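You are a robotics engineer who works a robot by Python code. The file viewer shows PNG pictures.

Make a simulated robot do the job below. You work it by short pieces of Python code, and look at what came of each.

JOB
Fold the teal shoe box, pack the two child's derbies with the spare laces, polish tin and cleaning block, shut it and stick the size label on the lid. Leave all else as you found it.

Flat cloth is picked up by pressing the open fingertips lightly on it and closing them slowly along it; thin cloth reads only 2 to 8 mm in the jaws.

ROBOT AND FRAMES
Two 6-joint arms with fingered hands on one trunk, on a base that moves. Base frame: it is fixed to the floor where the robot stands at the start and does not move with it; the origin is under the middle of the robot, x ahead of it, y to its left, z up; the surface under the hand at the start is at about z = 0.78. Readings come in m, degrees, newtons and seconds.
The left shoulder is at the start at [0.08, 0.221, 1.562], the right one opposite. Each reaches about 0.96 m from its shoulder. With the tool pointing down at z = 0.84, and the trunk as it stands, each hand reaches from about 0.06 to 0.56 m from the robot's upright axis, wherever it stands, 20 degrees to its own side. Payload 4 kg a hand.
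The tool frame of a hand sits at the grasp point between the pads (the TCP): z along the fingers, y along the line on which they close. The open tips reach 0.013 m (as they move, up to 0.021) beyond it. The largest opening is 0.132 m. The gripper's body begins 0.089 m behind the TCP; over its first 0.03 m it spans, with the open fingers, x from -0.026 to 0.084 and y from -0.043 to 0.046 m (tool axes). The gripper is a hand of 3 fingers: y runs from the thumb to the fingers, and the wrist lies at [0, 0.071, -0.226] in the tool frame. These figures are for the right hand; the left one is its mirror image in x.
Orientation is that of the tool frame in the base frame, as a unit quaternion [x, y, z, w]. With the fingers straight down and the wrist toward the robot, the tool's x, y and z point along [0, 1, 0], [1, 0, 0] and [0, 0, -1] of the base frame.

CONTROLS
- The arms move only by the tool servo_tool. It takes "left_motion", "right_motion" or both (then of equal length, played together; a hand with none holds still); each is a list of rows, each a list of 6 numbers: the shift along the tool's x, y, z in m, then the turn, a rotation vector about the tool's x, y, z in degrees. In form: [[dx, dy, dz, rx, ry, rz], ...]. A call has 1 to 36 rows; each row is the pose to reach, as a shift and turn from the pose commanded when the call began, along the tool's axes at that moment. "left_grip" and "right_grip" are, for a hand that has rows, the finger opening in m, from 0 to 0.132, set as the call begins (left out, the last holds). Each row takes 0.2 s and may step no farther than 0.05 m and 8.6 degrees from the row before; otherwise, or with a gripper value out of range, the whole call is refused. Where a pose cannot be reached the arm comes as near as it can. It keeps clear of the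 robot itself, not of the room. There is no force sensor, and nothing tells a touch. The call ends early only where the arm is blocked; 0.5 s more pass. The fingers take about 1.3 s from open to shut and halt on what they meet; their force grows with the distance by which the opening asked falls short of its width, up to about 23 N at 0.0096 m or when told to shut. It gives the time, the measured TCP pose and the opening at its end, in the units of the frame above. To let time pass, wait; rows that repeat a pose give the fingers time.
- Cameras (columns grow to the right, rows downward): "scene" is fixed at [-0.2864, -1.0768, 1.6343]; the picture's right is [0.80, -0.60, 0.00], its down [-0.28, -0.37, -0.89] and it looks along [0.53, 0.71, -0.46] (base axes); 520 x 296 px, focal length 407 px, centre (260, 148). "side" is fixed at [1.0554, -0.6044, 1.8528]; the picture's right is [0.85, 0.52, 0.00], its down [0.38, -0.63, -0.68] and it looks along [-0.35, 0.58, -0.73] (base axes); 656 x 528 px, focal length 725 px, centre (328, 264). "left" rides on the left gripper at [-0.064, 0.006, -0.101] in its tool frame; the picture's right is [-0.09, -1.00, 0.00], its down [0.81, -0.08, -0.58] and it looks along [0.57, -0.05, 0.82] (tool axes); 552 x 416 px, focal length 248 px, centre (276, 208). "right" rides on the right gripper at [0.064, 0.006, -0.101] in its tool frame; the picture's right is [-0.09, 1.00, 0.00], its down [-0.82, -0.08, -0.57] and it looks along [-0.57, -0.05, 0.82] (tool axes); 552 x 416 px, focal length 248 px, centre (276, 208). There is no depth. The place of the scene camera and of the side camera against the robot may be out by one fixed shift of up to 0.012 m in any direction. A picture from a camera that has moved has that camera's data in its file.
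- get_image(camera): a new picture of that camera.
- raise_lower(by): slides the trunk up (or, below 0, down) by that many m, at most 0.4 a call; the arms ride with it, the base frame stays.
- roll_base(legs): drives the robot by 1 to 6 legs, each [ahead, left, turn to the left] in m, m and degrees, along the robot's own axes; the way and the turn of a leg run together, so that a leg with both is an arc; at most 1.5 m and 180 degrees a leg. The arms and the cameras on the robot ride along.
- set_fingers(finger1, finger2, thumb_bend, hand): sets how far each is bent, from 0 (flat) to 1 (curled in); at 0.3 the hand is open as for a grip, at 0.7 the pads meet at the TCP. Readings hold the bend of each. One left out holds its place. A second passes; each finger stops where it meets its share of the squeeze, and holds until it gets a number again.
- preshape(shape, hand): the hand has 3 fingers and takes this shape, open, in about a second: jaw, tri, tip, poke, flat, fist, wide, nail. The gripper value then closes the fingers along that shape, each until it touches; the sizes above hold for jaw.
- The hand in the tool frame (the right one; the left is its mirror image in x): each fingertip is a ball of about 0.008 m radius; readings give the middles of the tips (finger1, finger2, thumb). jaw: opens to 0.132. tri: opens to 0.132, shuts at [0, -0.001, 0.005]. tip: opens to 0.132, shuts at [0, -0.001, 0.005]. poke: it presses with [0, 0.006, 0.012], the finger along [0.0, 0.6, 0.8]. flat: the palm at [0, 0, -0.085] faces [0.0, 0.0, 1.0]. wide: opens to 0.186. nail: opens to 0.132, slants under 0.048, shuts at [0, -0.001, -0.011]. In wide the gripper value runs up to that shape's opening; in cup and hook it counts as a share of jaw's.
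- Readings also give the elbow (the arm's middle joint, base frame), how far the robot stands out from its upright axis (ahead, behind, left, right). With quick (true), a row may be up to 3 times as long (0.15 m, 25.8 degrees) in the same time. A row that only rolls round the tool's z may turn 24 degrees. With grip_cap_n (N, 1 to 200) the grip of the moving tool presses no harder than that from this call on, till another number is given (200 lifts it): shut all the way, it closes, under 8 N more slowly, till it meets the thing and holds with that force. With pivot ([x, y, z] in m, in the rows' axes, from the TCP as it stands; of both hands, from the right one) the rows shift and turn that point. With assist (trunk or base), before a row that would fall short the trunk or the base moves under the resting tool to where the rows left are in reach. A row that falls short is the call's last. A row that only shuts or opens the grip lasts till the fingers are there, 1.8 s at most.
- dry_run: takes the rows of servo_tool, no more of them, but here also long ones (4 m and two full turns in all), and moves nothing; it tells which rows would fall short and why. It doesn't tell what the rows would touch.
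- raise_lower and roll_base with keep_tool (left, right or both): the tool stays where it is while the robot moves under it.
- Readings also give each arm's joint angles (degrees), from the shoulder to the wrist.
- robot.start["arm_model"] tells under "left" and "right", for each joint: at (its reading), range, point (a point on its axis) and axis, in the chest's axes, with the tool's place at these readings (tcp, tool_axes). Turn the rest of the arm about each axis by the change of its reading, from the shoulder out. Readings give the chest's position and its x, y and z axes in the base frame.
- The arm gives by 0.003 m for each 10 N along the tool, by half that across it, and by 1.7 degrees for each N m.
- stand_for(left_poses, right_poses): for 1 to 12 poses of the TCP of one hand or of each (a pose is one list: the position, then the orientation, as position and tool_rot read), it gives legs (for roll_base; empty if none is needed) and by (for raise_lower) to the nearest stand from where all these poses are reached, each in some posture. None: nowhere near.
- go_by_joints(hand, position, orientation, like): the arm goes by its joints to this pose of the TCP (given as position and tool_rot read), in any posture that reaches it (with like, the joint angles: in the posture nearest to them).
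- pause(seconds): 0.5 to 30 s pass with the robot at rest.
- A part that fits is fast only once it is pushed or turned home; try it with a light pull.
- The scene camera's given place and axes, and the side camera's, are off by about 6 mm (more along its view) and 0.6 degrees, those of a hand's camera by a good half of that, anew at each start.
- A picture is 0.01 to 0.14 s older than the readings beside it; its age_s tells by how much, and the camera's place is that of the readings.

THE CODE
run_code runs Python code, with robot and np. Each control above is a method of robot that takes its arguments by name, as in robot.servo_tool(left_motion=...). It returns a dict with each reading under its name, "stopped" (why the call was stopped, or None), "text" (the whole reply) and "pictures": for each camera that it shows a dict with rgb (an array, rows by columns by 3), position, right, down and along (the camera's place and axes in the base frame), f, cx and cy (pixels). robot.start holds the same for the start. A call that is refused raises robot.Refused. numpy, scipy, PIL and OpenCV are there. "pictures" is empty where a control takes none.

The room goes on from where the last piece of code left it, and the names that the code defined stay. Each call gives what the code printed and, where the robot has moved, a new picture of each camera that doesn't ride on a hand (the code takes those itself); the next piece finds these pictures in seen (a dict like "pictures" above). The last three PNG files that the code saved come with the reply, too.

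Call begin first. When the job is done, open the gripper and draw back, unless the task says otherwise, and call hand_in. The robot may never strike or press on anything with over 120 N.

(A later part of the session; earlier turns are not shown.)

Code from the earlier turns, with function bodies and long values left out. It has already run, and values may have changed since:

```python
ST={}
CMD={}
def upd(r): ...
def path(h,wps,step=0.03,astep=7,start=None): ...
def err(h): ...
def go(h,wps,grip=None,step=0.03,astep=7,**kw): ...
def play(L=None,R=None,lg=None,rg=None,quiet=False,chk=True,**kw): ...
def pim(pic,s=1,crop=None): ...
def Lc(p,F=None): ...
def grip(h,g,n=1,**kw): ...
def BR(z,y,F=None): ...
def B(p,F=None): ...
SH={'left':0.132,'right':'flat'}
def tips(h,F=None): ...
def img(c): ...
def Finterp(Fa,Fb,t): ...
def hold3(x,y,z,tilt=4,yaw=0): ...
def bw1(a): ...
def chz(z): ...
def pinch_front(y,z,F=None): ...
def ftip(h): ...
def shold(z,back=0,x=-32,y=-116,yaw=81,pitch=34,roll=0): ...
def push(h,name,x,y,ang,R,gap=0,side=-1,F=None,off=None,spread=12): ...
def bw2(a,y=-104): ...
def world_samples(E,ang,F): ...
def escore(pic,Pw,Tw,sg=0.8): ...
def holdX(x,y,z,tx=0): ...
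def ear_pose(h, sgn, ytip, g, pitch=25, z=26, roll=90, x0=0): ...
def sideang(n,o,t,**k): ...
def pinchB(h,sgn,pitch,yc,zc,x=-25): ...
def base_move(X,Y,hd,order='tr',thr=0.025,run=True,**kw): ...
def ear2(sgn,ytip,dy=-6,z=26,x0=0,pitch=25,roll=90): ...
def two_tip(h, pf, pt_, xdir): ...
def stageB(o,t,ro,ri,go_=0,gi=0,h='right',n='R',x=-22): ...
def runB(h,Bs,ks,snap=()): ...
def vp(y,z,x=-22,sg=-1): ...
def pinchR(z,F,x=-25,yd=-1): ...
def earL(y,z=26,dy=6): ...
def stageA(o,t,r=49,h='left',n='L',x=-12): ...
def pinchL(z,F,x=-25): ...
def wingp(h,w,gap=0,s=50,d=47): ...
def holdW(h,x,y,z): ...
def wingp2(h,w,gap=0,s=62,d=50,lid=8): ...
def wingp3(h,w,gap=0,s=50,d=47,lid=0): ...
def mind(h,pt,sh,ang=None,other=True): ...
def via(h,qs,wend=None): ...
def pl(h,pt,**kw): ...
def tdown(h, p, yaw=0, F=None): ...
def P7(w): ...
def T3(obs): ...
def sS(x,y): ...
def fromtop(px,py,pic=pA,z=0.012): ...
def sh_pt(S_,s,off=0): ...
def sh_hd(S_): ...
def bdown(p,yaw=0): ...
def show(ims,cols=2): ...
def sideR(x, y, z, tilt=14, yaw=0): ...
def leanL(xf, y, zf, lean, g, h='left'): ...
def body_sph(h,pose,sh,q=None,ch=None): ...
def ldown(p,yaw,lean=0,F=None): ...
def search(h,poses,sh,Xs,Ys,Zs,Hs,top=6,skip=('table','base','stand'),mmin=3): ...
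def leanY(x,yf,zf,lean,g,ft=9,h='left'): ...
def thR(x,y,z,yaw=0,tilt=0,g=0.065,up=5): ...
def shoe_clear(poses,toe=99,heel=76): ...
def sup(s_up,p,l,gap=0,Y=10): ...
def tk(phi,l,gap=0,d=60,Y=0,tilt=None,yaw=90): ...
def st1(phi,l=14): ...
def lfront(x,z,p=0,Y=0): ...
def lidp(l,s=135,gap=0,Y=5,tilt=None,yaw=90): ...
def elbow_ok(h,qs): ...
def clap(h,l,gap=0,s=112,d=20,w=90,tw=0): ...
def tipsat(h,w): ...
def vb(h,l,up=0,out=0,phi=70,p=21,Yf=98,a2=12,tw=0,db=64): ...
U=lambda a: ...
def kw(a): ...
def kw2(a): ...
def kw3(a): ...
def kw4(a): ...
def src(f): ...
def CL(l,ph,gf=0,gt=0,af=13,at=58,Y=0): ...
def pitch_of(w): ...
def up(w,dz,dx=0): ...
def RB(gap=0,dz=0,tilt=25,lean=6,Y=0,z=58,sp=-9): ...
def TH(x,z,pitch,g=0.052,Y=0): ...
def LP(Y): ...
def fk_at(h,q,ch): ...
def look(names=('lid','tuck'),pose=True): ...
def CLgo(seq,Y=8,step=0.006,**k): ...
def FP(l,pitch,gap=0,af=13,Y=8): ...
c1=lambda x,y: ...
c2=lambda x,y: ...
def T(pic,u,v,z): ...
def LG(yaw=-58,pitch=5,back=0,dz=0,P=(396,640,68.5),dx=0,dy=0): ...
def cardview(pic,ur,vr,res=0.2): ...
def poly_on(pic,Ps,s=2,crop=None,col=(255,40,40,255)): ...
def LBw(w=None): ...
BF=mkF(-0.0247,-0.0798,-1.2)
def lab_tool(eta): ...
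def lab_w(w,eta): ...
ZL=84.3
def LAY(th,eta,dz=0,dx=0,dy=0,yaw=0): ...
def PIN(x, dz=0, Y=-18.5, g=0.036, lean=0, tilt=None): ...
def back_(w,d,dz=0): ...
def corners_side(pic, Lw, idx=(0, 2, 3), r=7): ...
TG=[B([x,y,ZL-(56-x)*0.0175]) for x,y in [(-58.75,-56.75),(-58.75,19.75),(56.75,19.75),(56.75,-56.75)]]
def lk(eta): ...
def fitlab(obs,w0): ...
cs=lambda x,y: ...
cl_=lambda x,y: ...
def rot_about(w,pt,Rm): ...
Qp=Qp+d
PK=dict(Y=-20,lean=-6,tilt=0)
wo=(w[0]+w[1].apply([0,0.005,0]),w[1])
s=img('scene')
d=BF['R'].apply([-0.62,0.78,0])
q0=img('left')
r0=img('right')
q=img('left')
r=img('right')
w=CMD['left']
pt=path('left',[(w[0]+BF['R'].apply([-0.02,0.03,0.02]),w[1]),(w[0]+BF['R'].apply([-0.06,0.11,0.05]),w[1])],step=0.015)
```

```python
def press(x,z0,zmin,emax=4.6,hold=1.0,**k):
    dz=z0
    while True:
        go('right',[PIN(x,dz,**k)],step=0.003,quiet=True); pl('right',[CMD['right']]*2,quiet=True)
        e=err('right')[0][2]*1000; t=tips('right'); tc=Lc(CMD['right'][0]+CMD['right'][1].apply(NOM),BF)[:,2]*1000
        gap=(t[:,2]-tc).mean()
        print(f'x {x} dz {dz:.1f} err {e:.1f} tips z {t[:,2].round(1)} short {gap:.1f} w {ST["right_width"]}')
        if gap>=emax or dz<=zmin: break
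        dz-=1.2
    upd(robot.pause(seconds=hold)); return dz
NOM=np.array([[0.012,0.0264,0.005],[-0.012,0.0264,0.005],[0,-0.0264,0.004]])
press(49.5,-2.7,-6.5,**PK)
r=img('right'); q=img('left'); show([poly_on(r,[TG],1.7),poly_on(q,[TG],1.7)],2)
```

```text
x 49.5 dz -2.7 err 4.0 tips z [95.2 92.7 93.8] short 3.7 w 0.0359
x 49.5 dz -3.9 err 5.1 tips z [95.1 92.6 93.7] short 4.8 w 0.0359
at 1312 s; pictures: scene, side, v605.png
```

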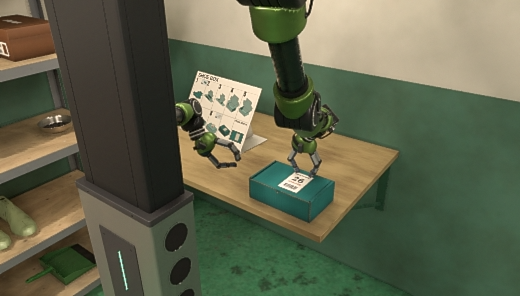

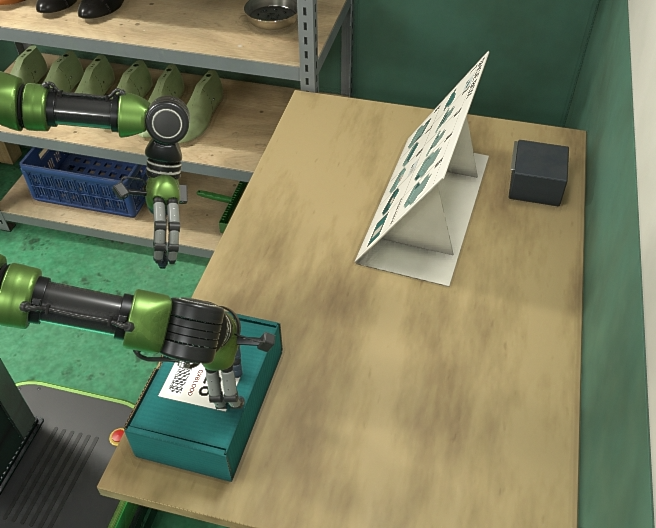

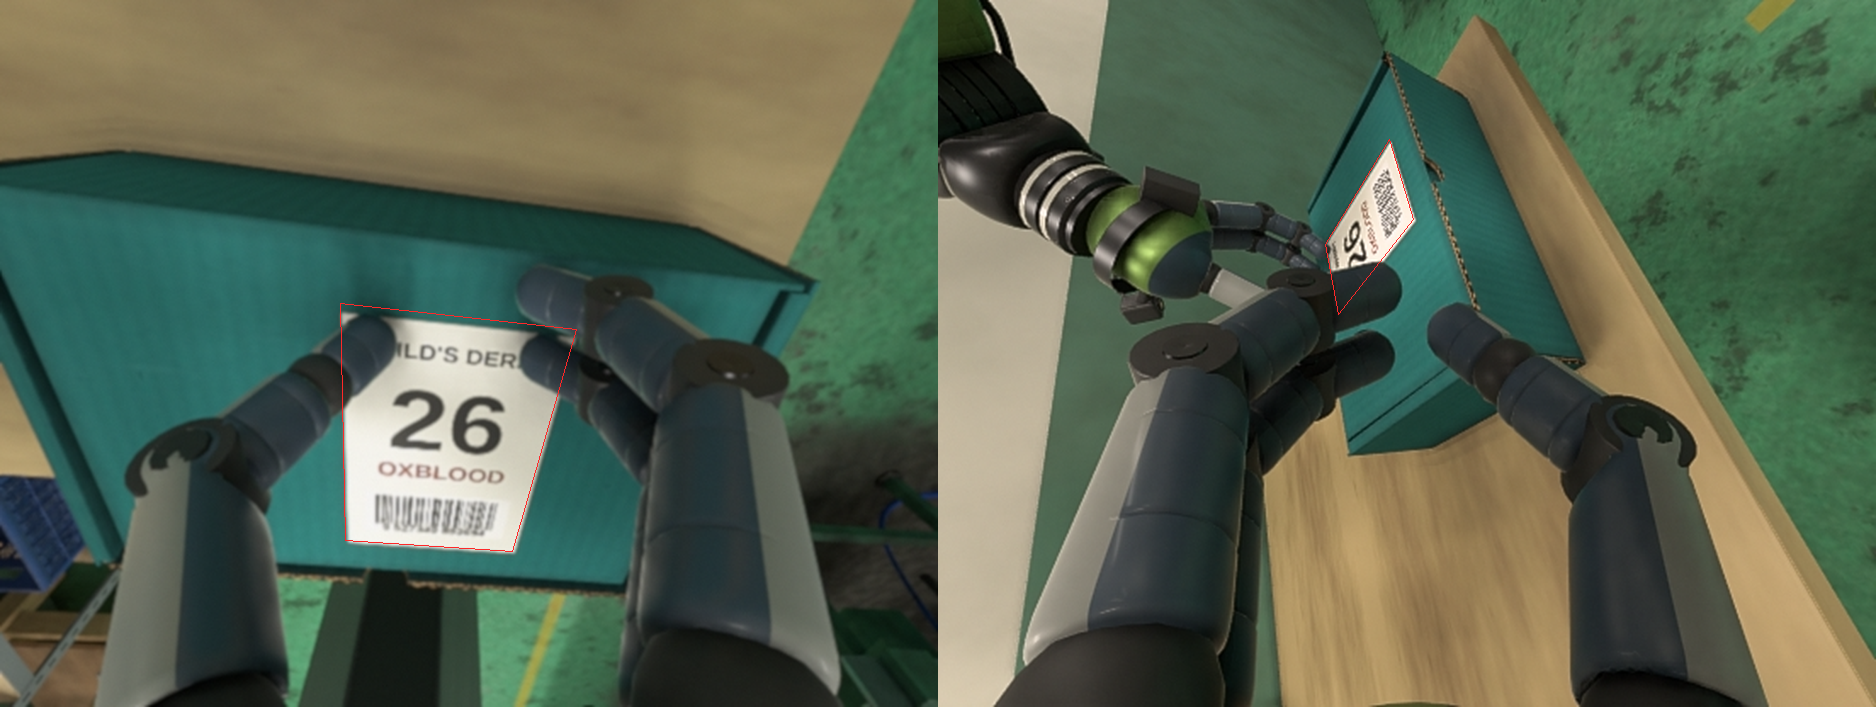

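```python
K2=dict(Y=-19.5,lean=0,tilt=0)
go('right',[PIN(49.5,10,**PK)],step=0.004,quiet=True)
for x in (12,-20,-48):
    z0=-1.0-(49-x)*0.02
    go('right',[PIN(x,10,**K2),PIN(x,z0+3,**K2)],step=0.01,astep=3,quiet=True)
    press(x,z0,z0-6,emax=4.0,**K2)
    go('right',[PIN(x,10,**K2)],step=0.004,quiet=True)
r=img('right'); q=img('left'); show([poly_on(r,[TG],1.7),poly_on(q,[TG],1.7)],2)
```

```text
x 12 dz -1.7 err 1.9 tips z [91.6 91.7 92.7] short 1.6 w 0.0362
x 12 dz -2.9 err 3.0 tips z [91.6 91.6 92.5] short 2.7 w 0.0356
x 12 dz -4.1 err 4.2 tips z [91.6 91.6 92.5] short 3.9 w 0.0359
x 12 dz -5.3 err 4.4 tips z [90.7 90.8 91.4] short 4.2 w 0.0363
x -20 dz -2.4 err 2.0 tips z [91.4 91.2 92. ] short 1.8 w 0.0366
x -20 dz -3.6 err 3.1 tips z [91.3 91.  92. ] short 2.9 w 0.0366
x -20 dz -4.8 err 4.4 tips z [91.6 91.1 92. ] short 4.2 w 0.0358
x -48 dz -2.9 err 2.2 tips z [91.3 90.8 91.7] short 2.1 w 0.0372
x -48 dz -4.1 err 3.3 tips z [91.3 90.8 91.6] short 3.2 w 0.0372
x -48 dz -5.3 err 4.3 tips z [91.1 90.6 91.3] short 4.2 w 0.0373
at 1336 s; pictures: scene, side, v606.png
```

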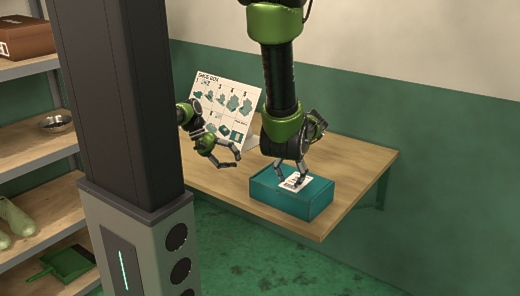

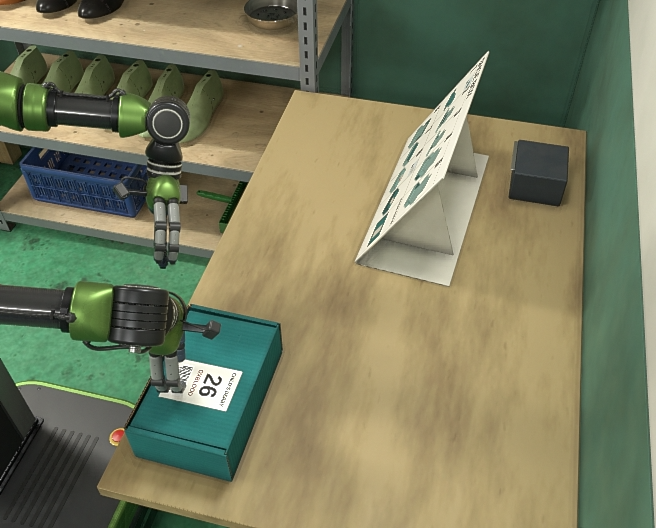

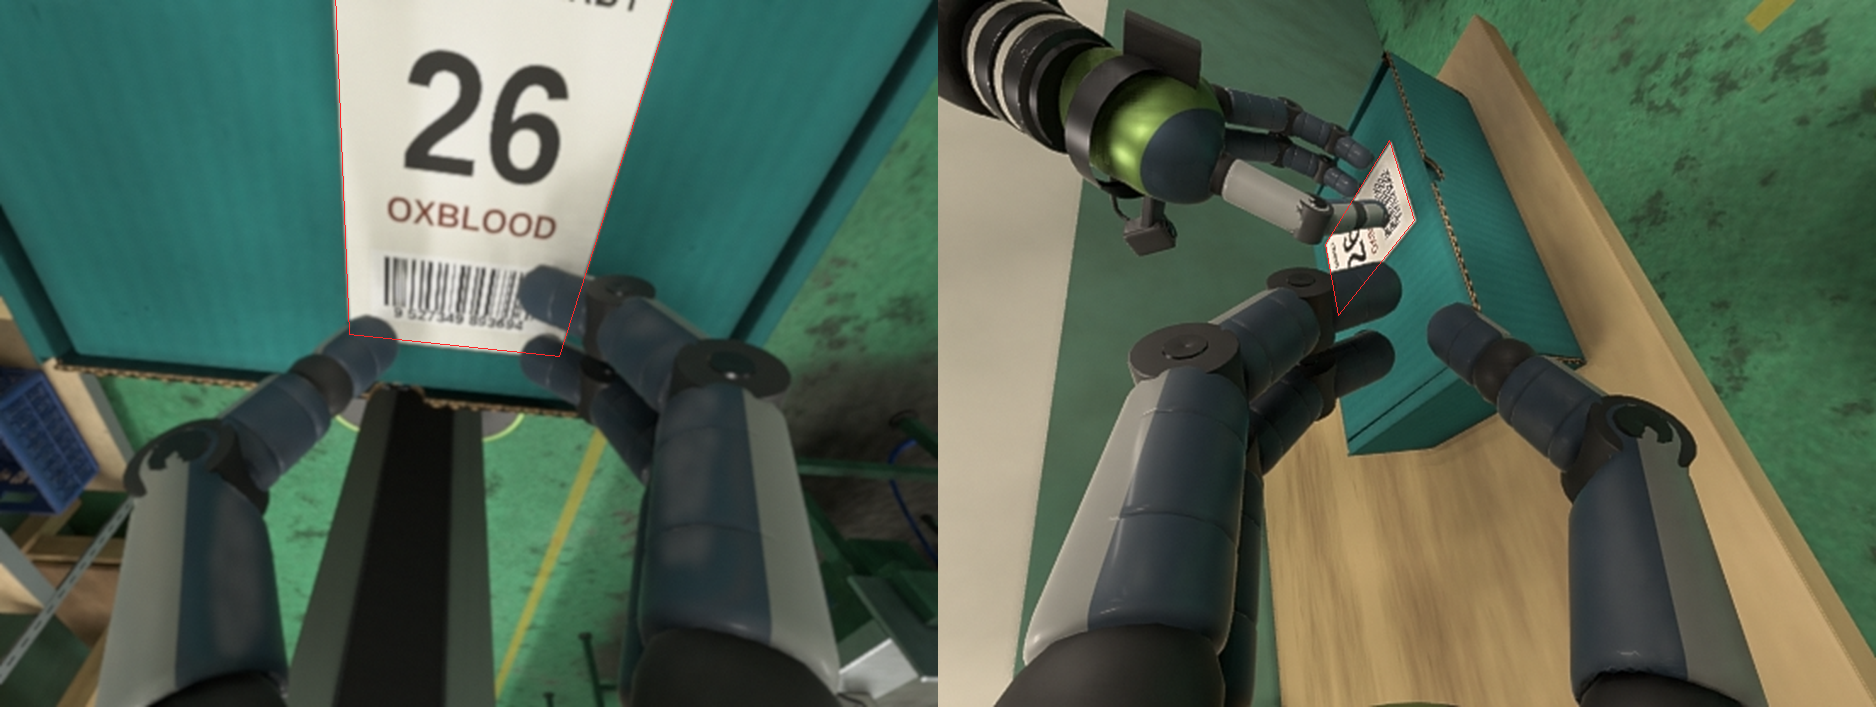

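```python
def CEN(x,dz,Y=-18.5): 
    R=BR([0,0,-1],[0,-1,0]); return (B([x,Y,ZL+8+dz])-R.apply([0,0,0.0045]),R)
go('right',[CEN(-30,10)],step=0.01,astep=3,grip=0.006,quiet=True); SH['right']=0.006
grip('right',0.006,n=3)
for x in (-32,0,32):
    zc=-0.6+(x-0)*0.018
    go('right',[CEN(x,8),CEN(x,zc+1)],step=0.01,quiet=True); go('right',[CEN(x,zc-4.2)],step=0.0015,quiet=True)
    upd(robot.pause(seconds=1.5)); print(x,(err('right')[0]*1000).round(1),tips('right')[:,2].round(1))
    go('right',[CEN(x,8)],step=0.004,quiet=True)
p0=img('side'); q0=img('left')
go('right',[CEN(10,8),CEN(10,0.5)],step=0.008,quiet=True); go('right',[CEN(10,-2.2)],step=0.001,quiet=True); print((err('right')[0]*1000).round(1),tips('right').round(1).tolist())
go('right',[CEN(-2,-2.4)],step=0.002,quiet=True); print((err('right')[0]*1000).round(1),tips('right').round(1).tolist())
go('right',[CEN(-2,12)],step=0.004,quiet=True); go('right',[CEN(32,8)],step=0.01,quiet=True)
p1=img('side'); q1=img('left')
show([poly_on(q0,[TG],4,(190,20,400,260)),poly_on(q1,[TG],4,(190,20,400,260))],2)
```

```text
-32 [ 0.2 -0.2  2.8] [90.6 90.5 92.1]
0 [ 0.9 -0.1  4.6] [91.3 91.6 92.7]
32 [0.3 0.4 5.2] [93.7 92.9 94.2]
[1.  0.2 2.1] [[22.6, -29.7, 91.9], [-0.9, -29.6, 91.8], [10.5, -6.0, 92.7]]
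[ 2.9 -0.2  1.1] [[12.3, -30.7, 90.7], [-11.2, -30.5, 90.5], [0.2, -6.9, 91.5]]
at 1360 s; pictures: scene, side, v607.png
```

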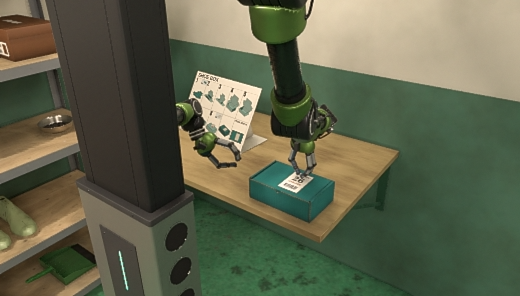

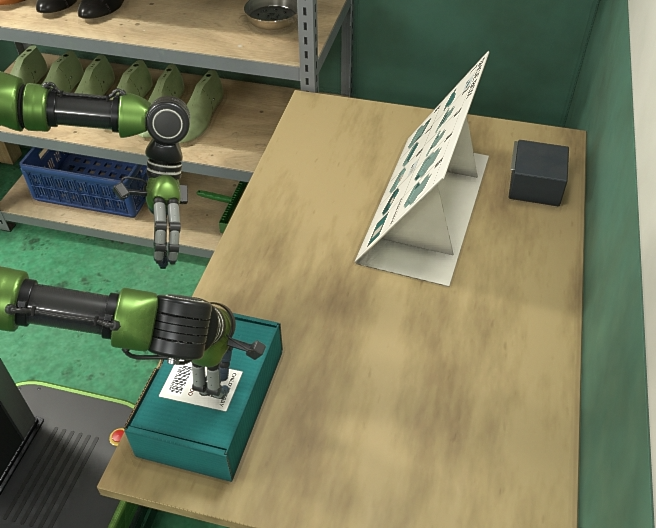

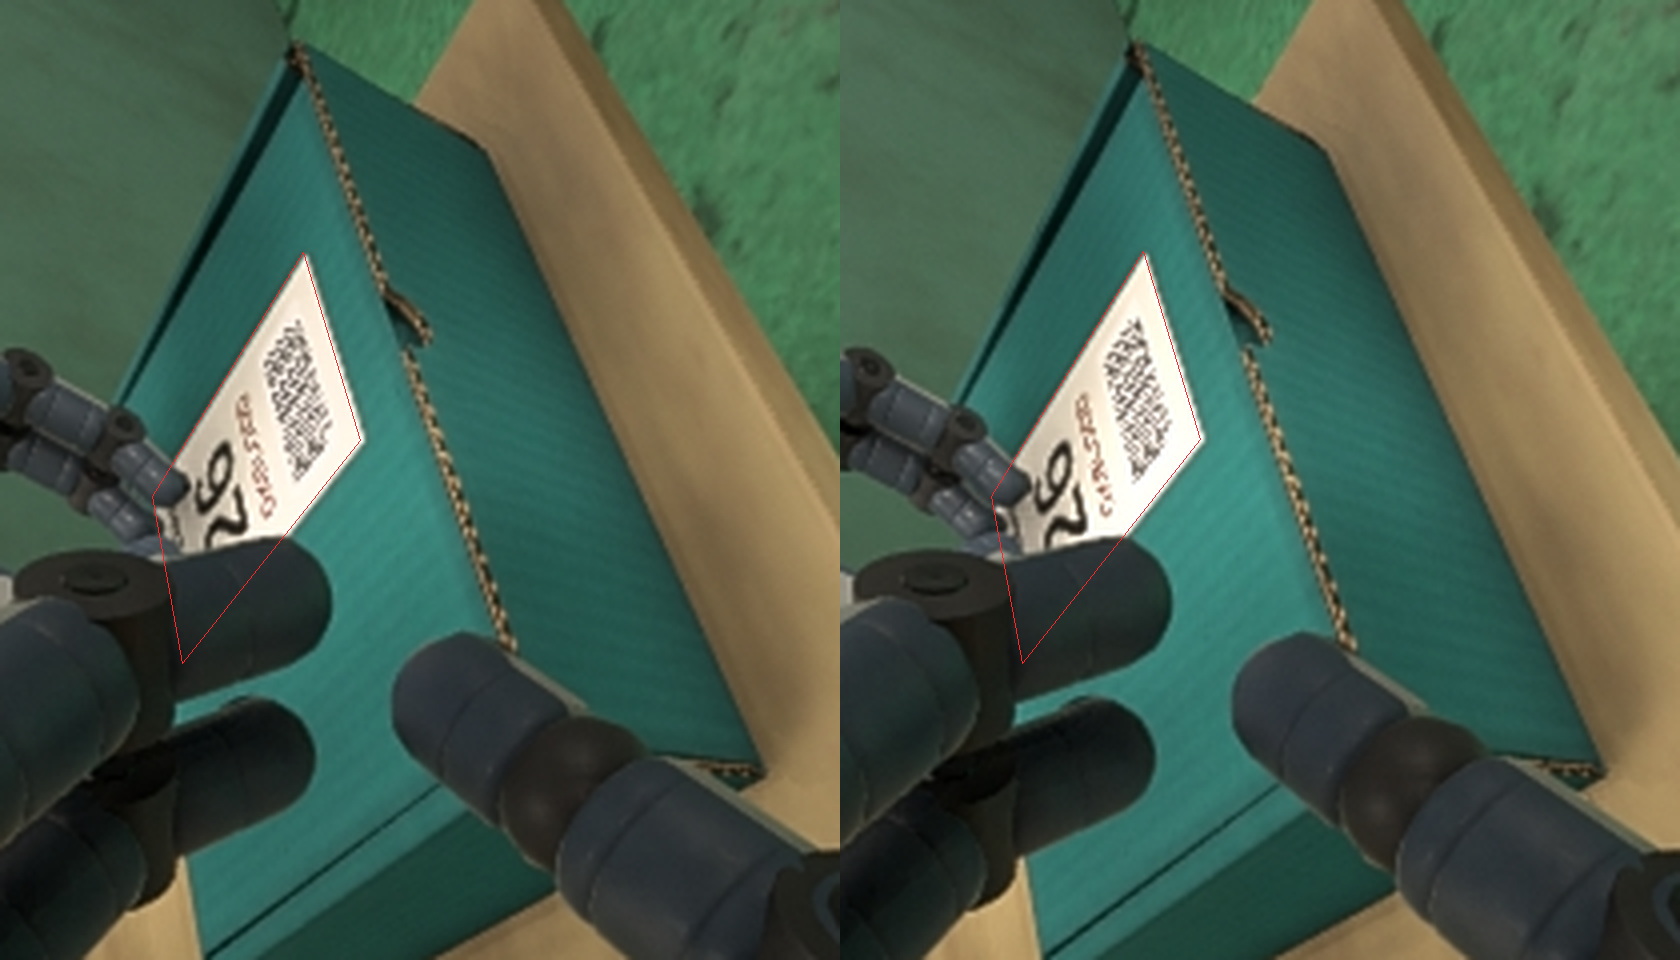

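```python
go('right',[CEN(32,60),CEN(10,150,Y=-90)],step=0.025,quiet=True)
w=CMD['left']; go('left',[(w[0]+[0,0,0.05],w[1])],step=0.02,quiet=True)
play(L=[CMD['left']]*3,R=[CMD['right']]*3,lg=0.1,rg=0.1,chk=False,quiet=True,grip_cap_n=200); SH.update(left=0.1,right=0.1)
r=img('right')
assert base_move(-0.82,-0.07,0,'tr')
upd(robot.pause(seconds=20))
p=img('side'); s=img('scene')
print('label shift vs card target',corners_side(p,TG).round(2), ST['left_width'],ST['right_width'])
show([poly_on(p,[TG],4.5,(105,285,305,495)),pim(r,1.7)],2); show([pim(s,3)],1)
```

```text
base [-0.8168 -0.0747  0.7992] [-0.2255, -0.3668, 16.9]
label shift vs card target [-0.68 -2.08  1.19] 0.1008 0.099
at 1388 s; pictures: scene, side, v608.png, v609.png
```

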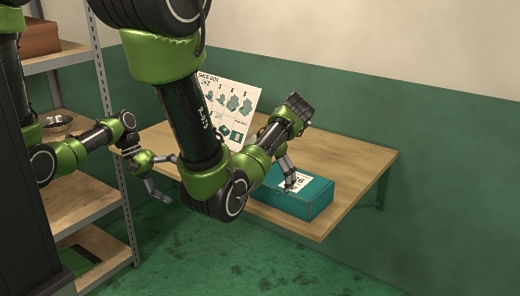

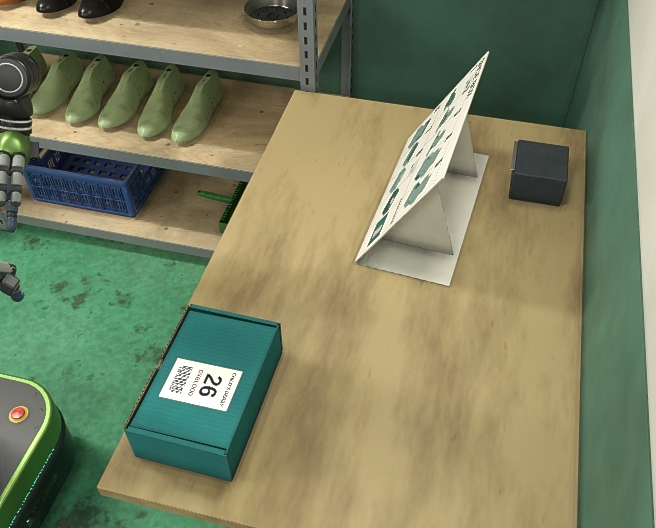

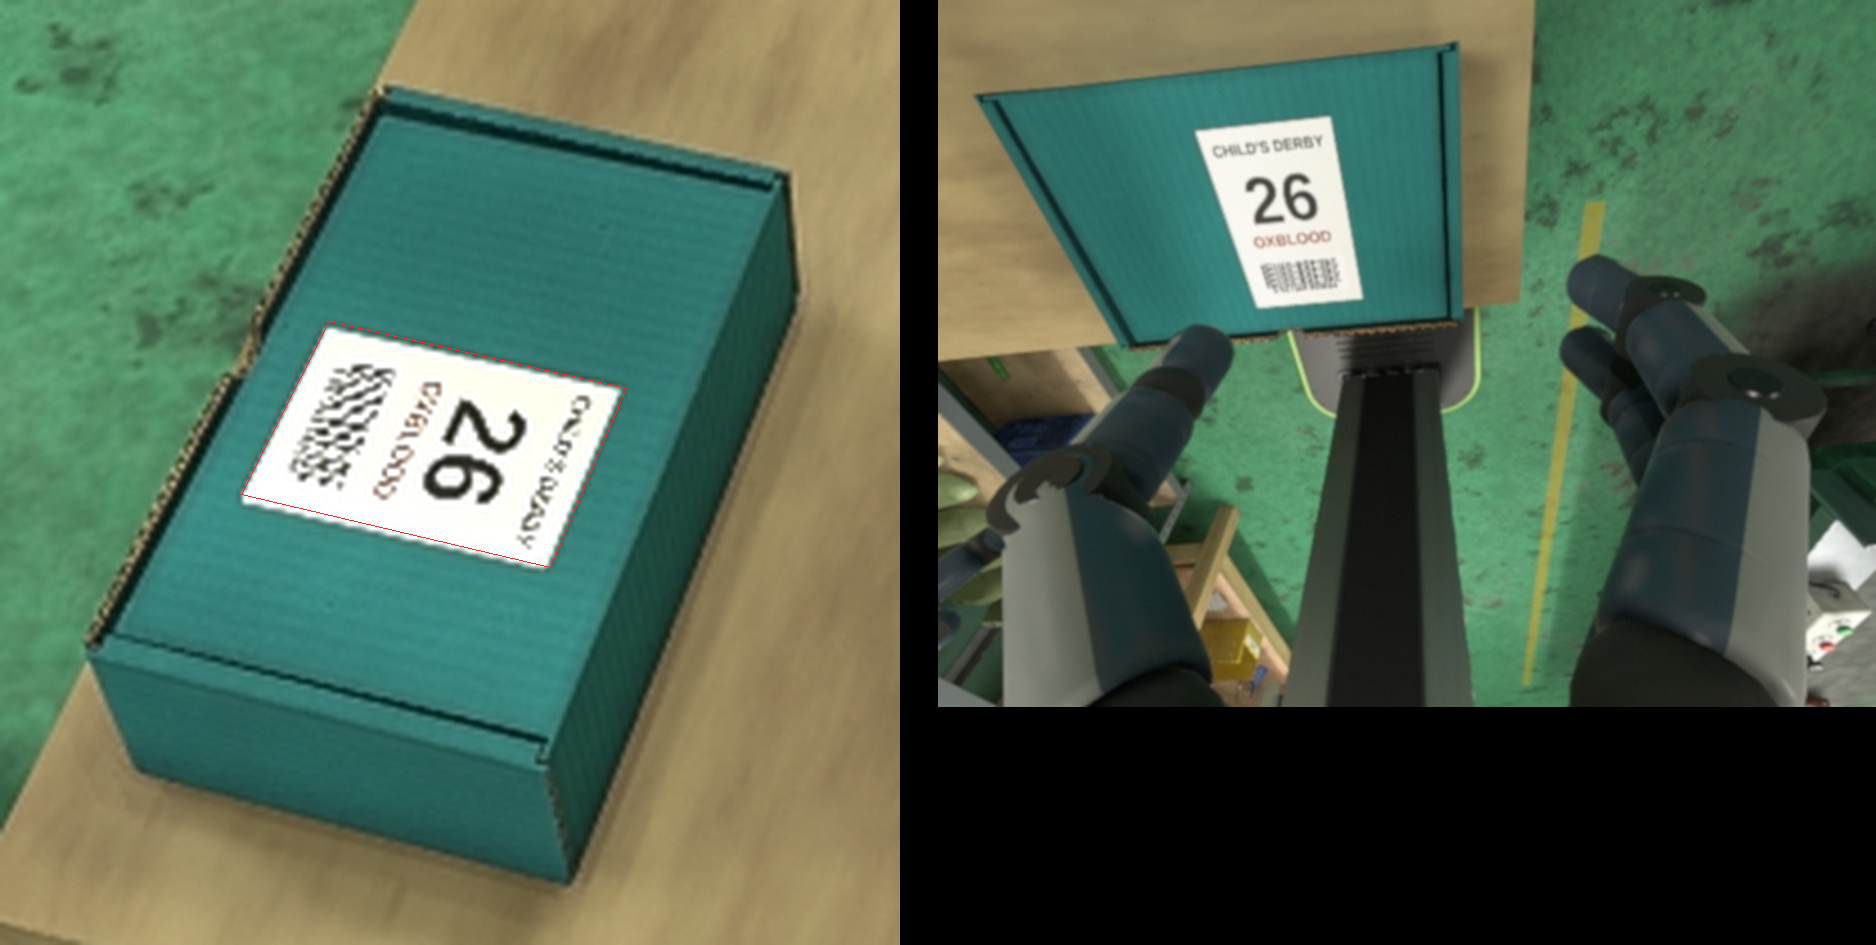

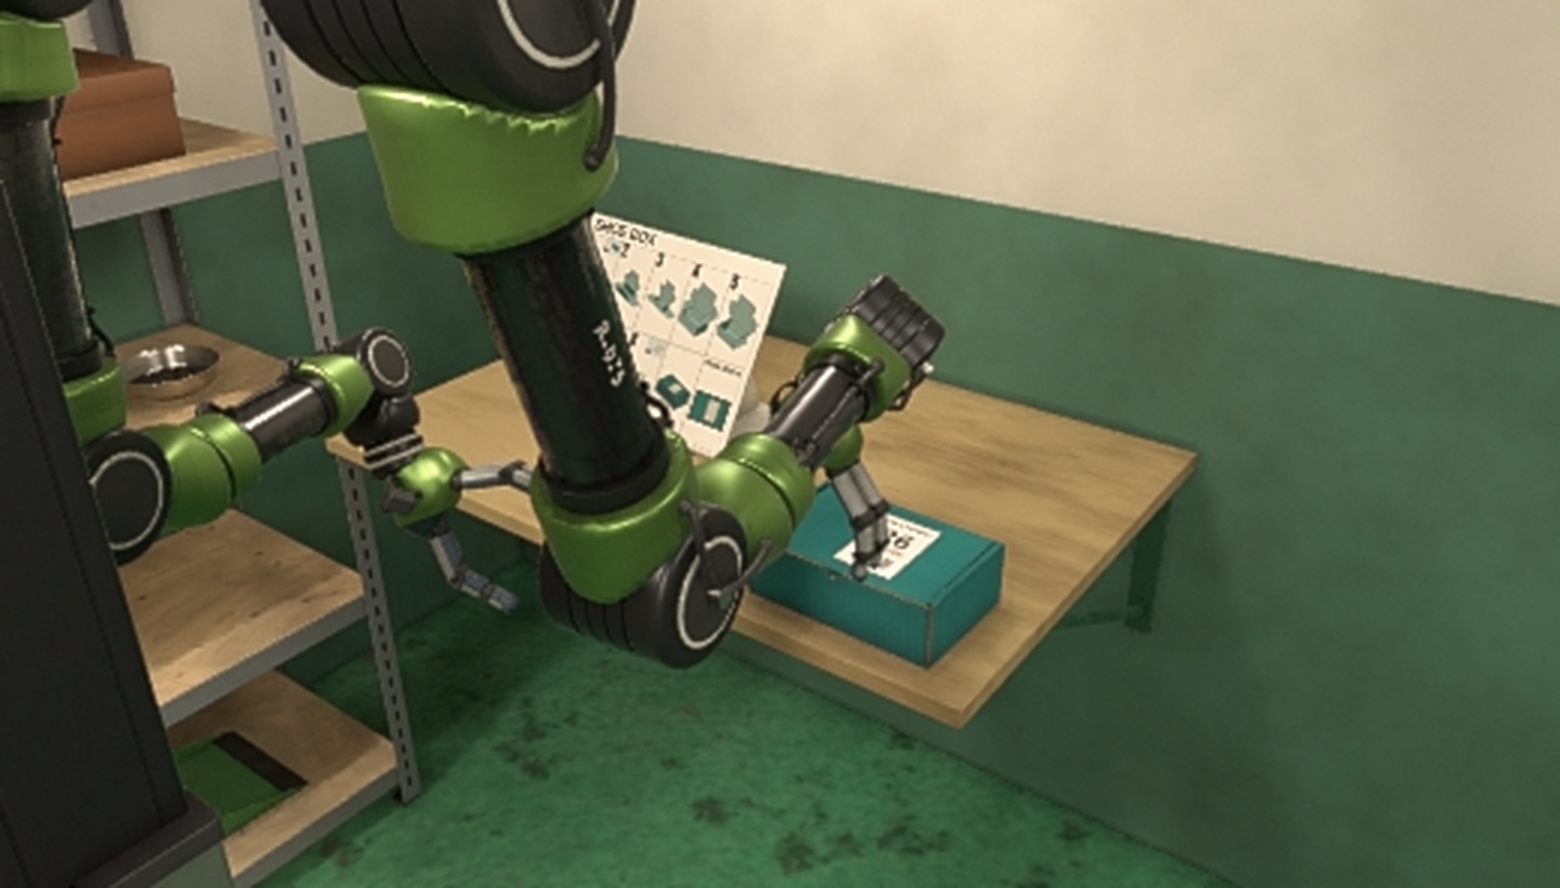

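```python
p_start=robot.start['pictures']['side']
show([pim(p_start,1.45),pim(p,1.45)],2)
```

```text
at 1388 s; pictures: v610.png
```

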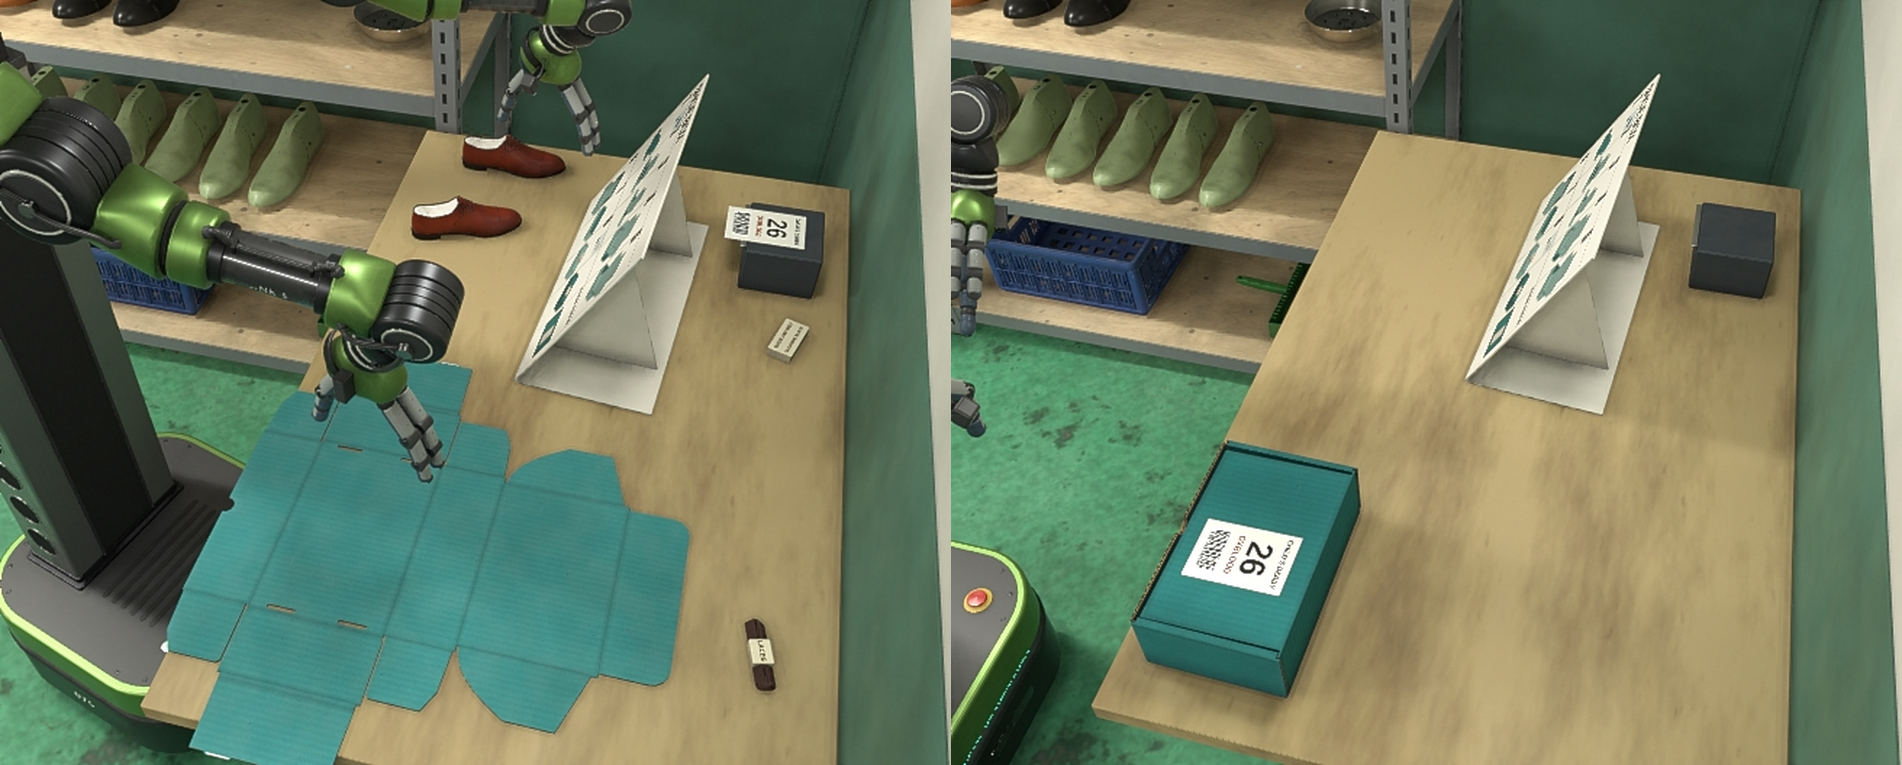

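Request:
hand_in()

```text
Handed in.
```

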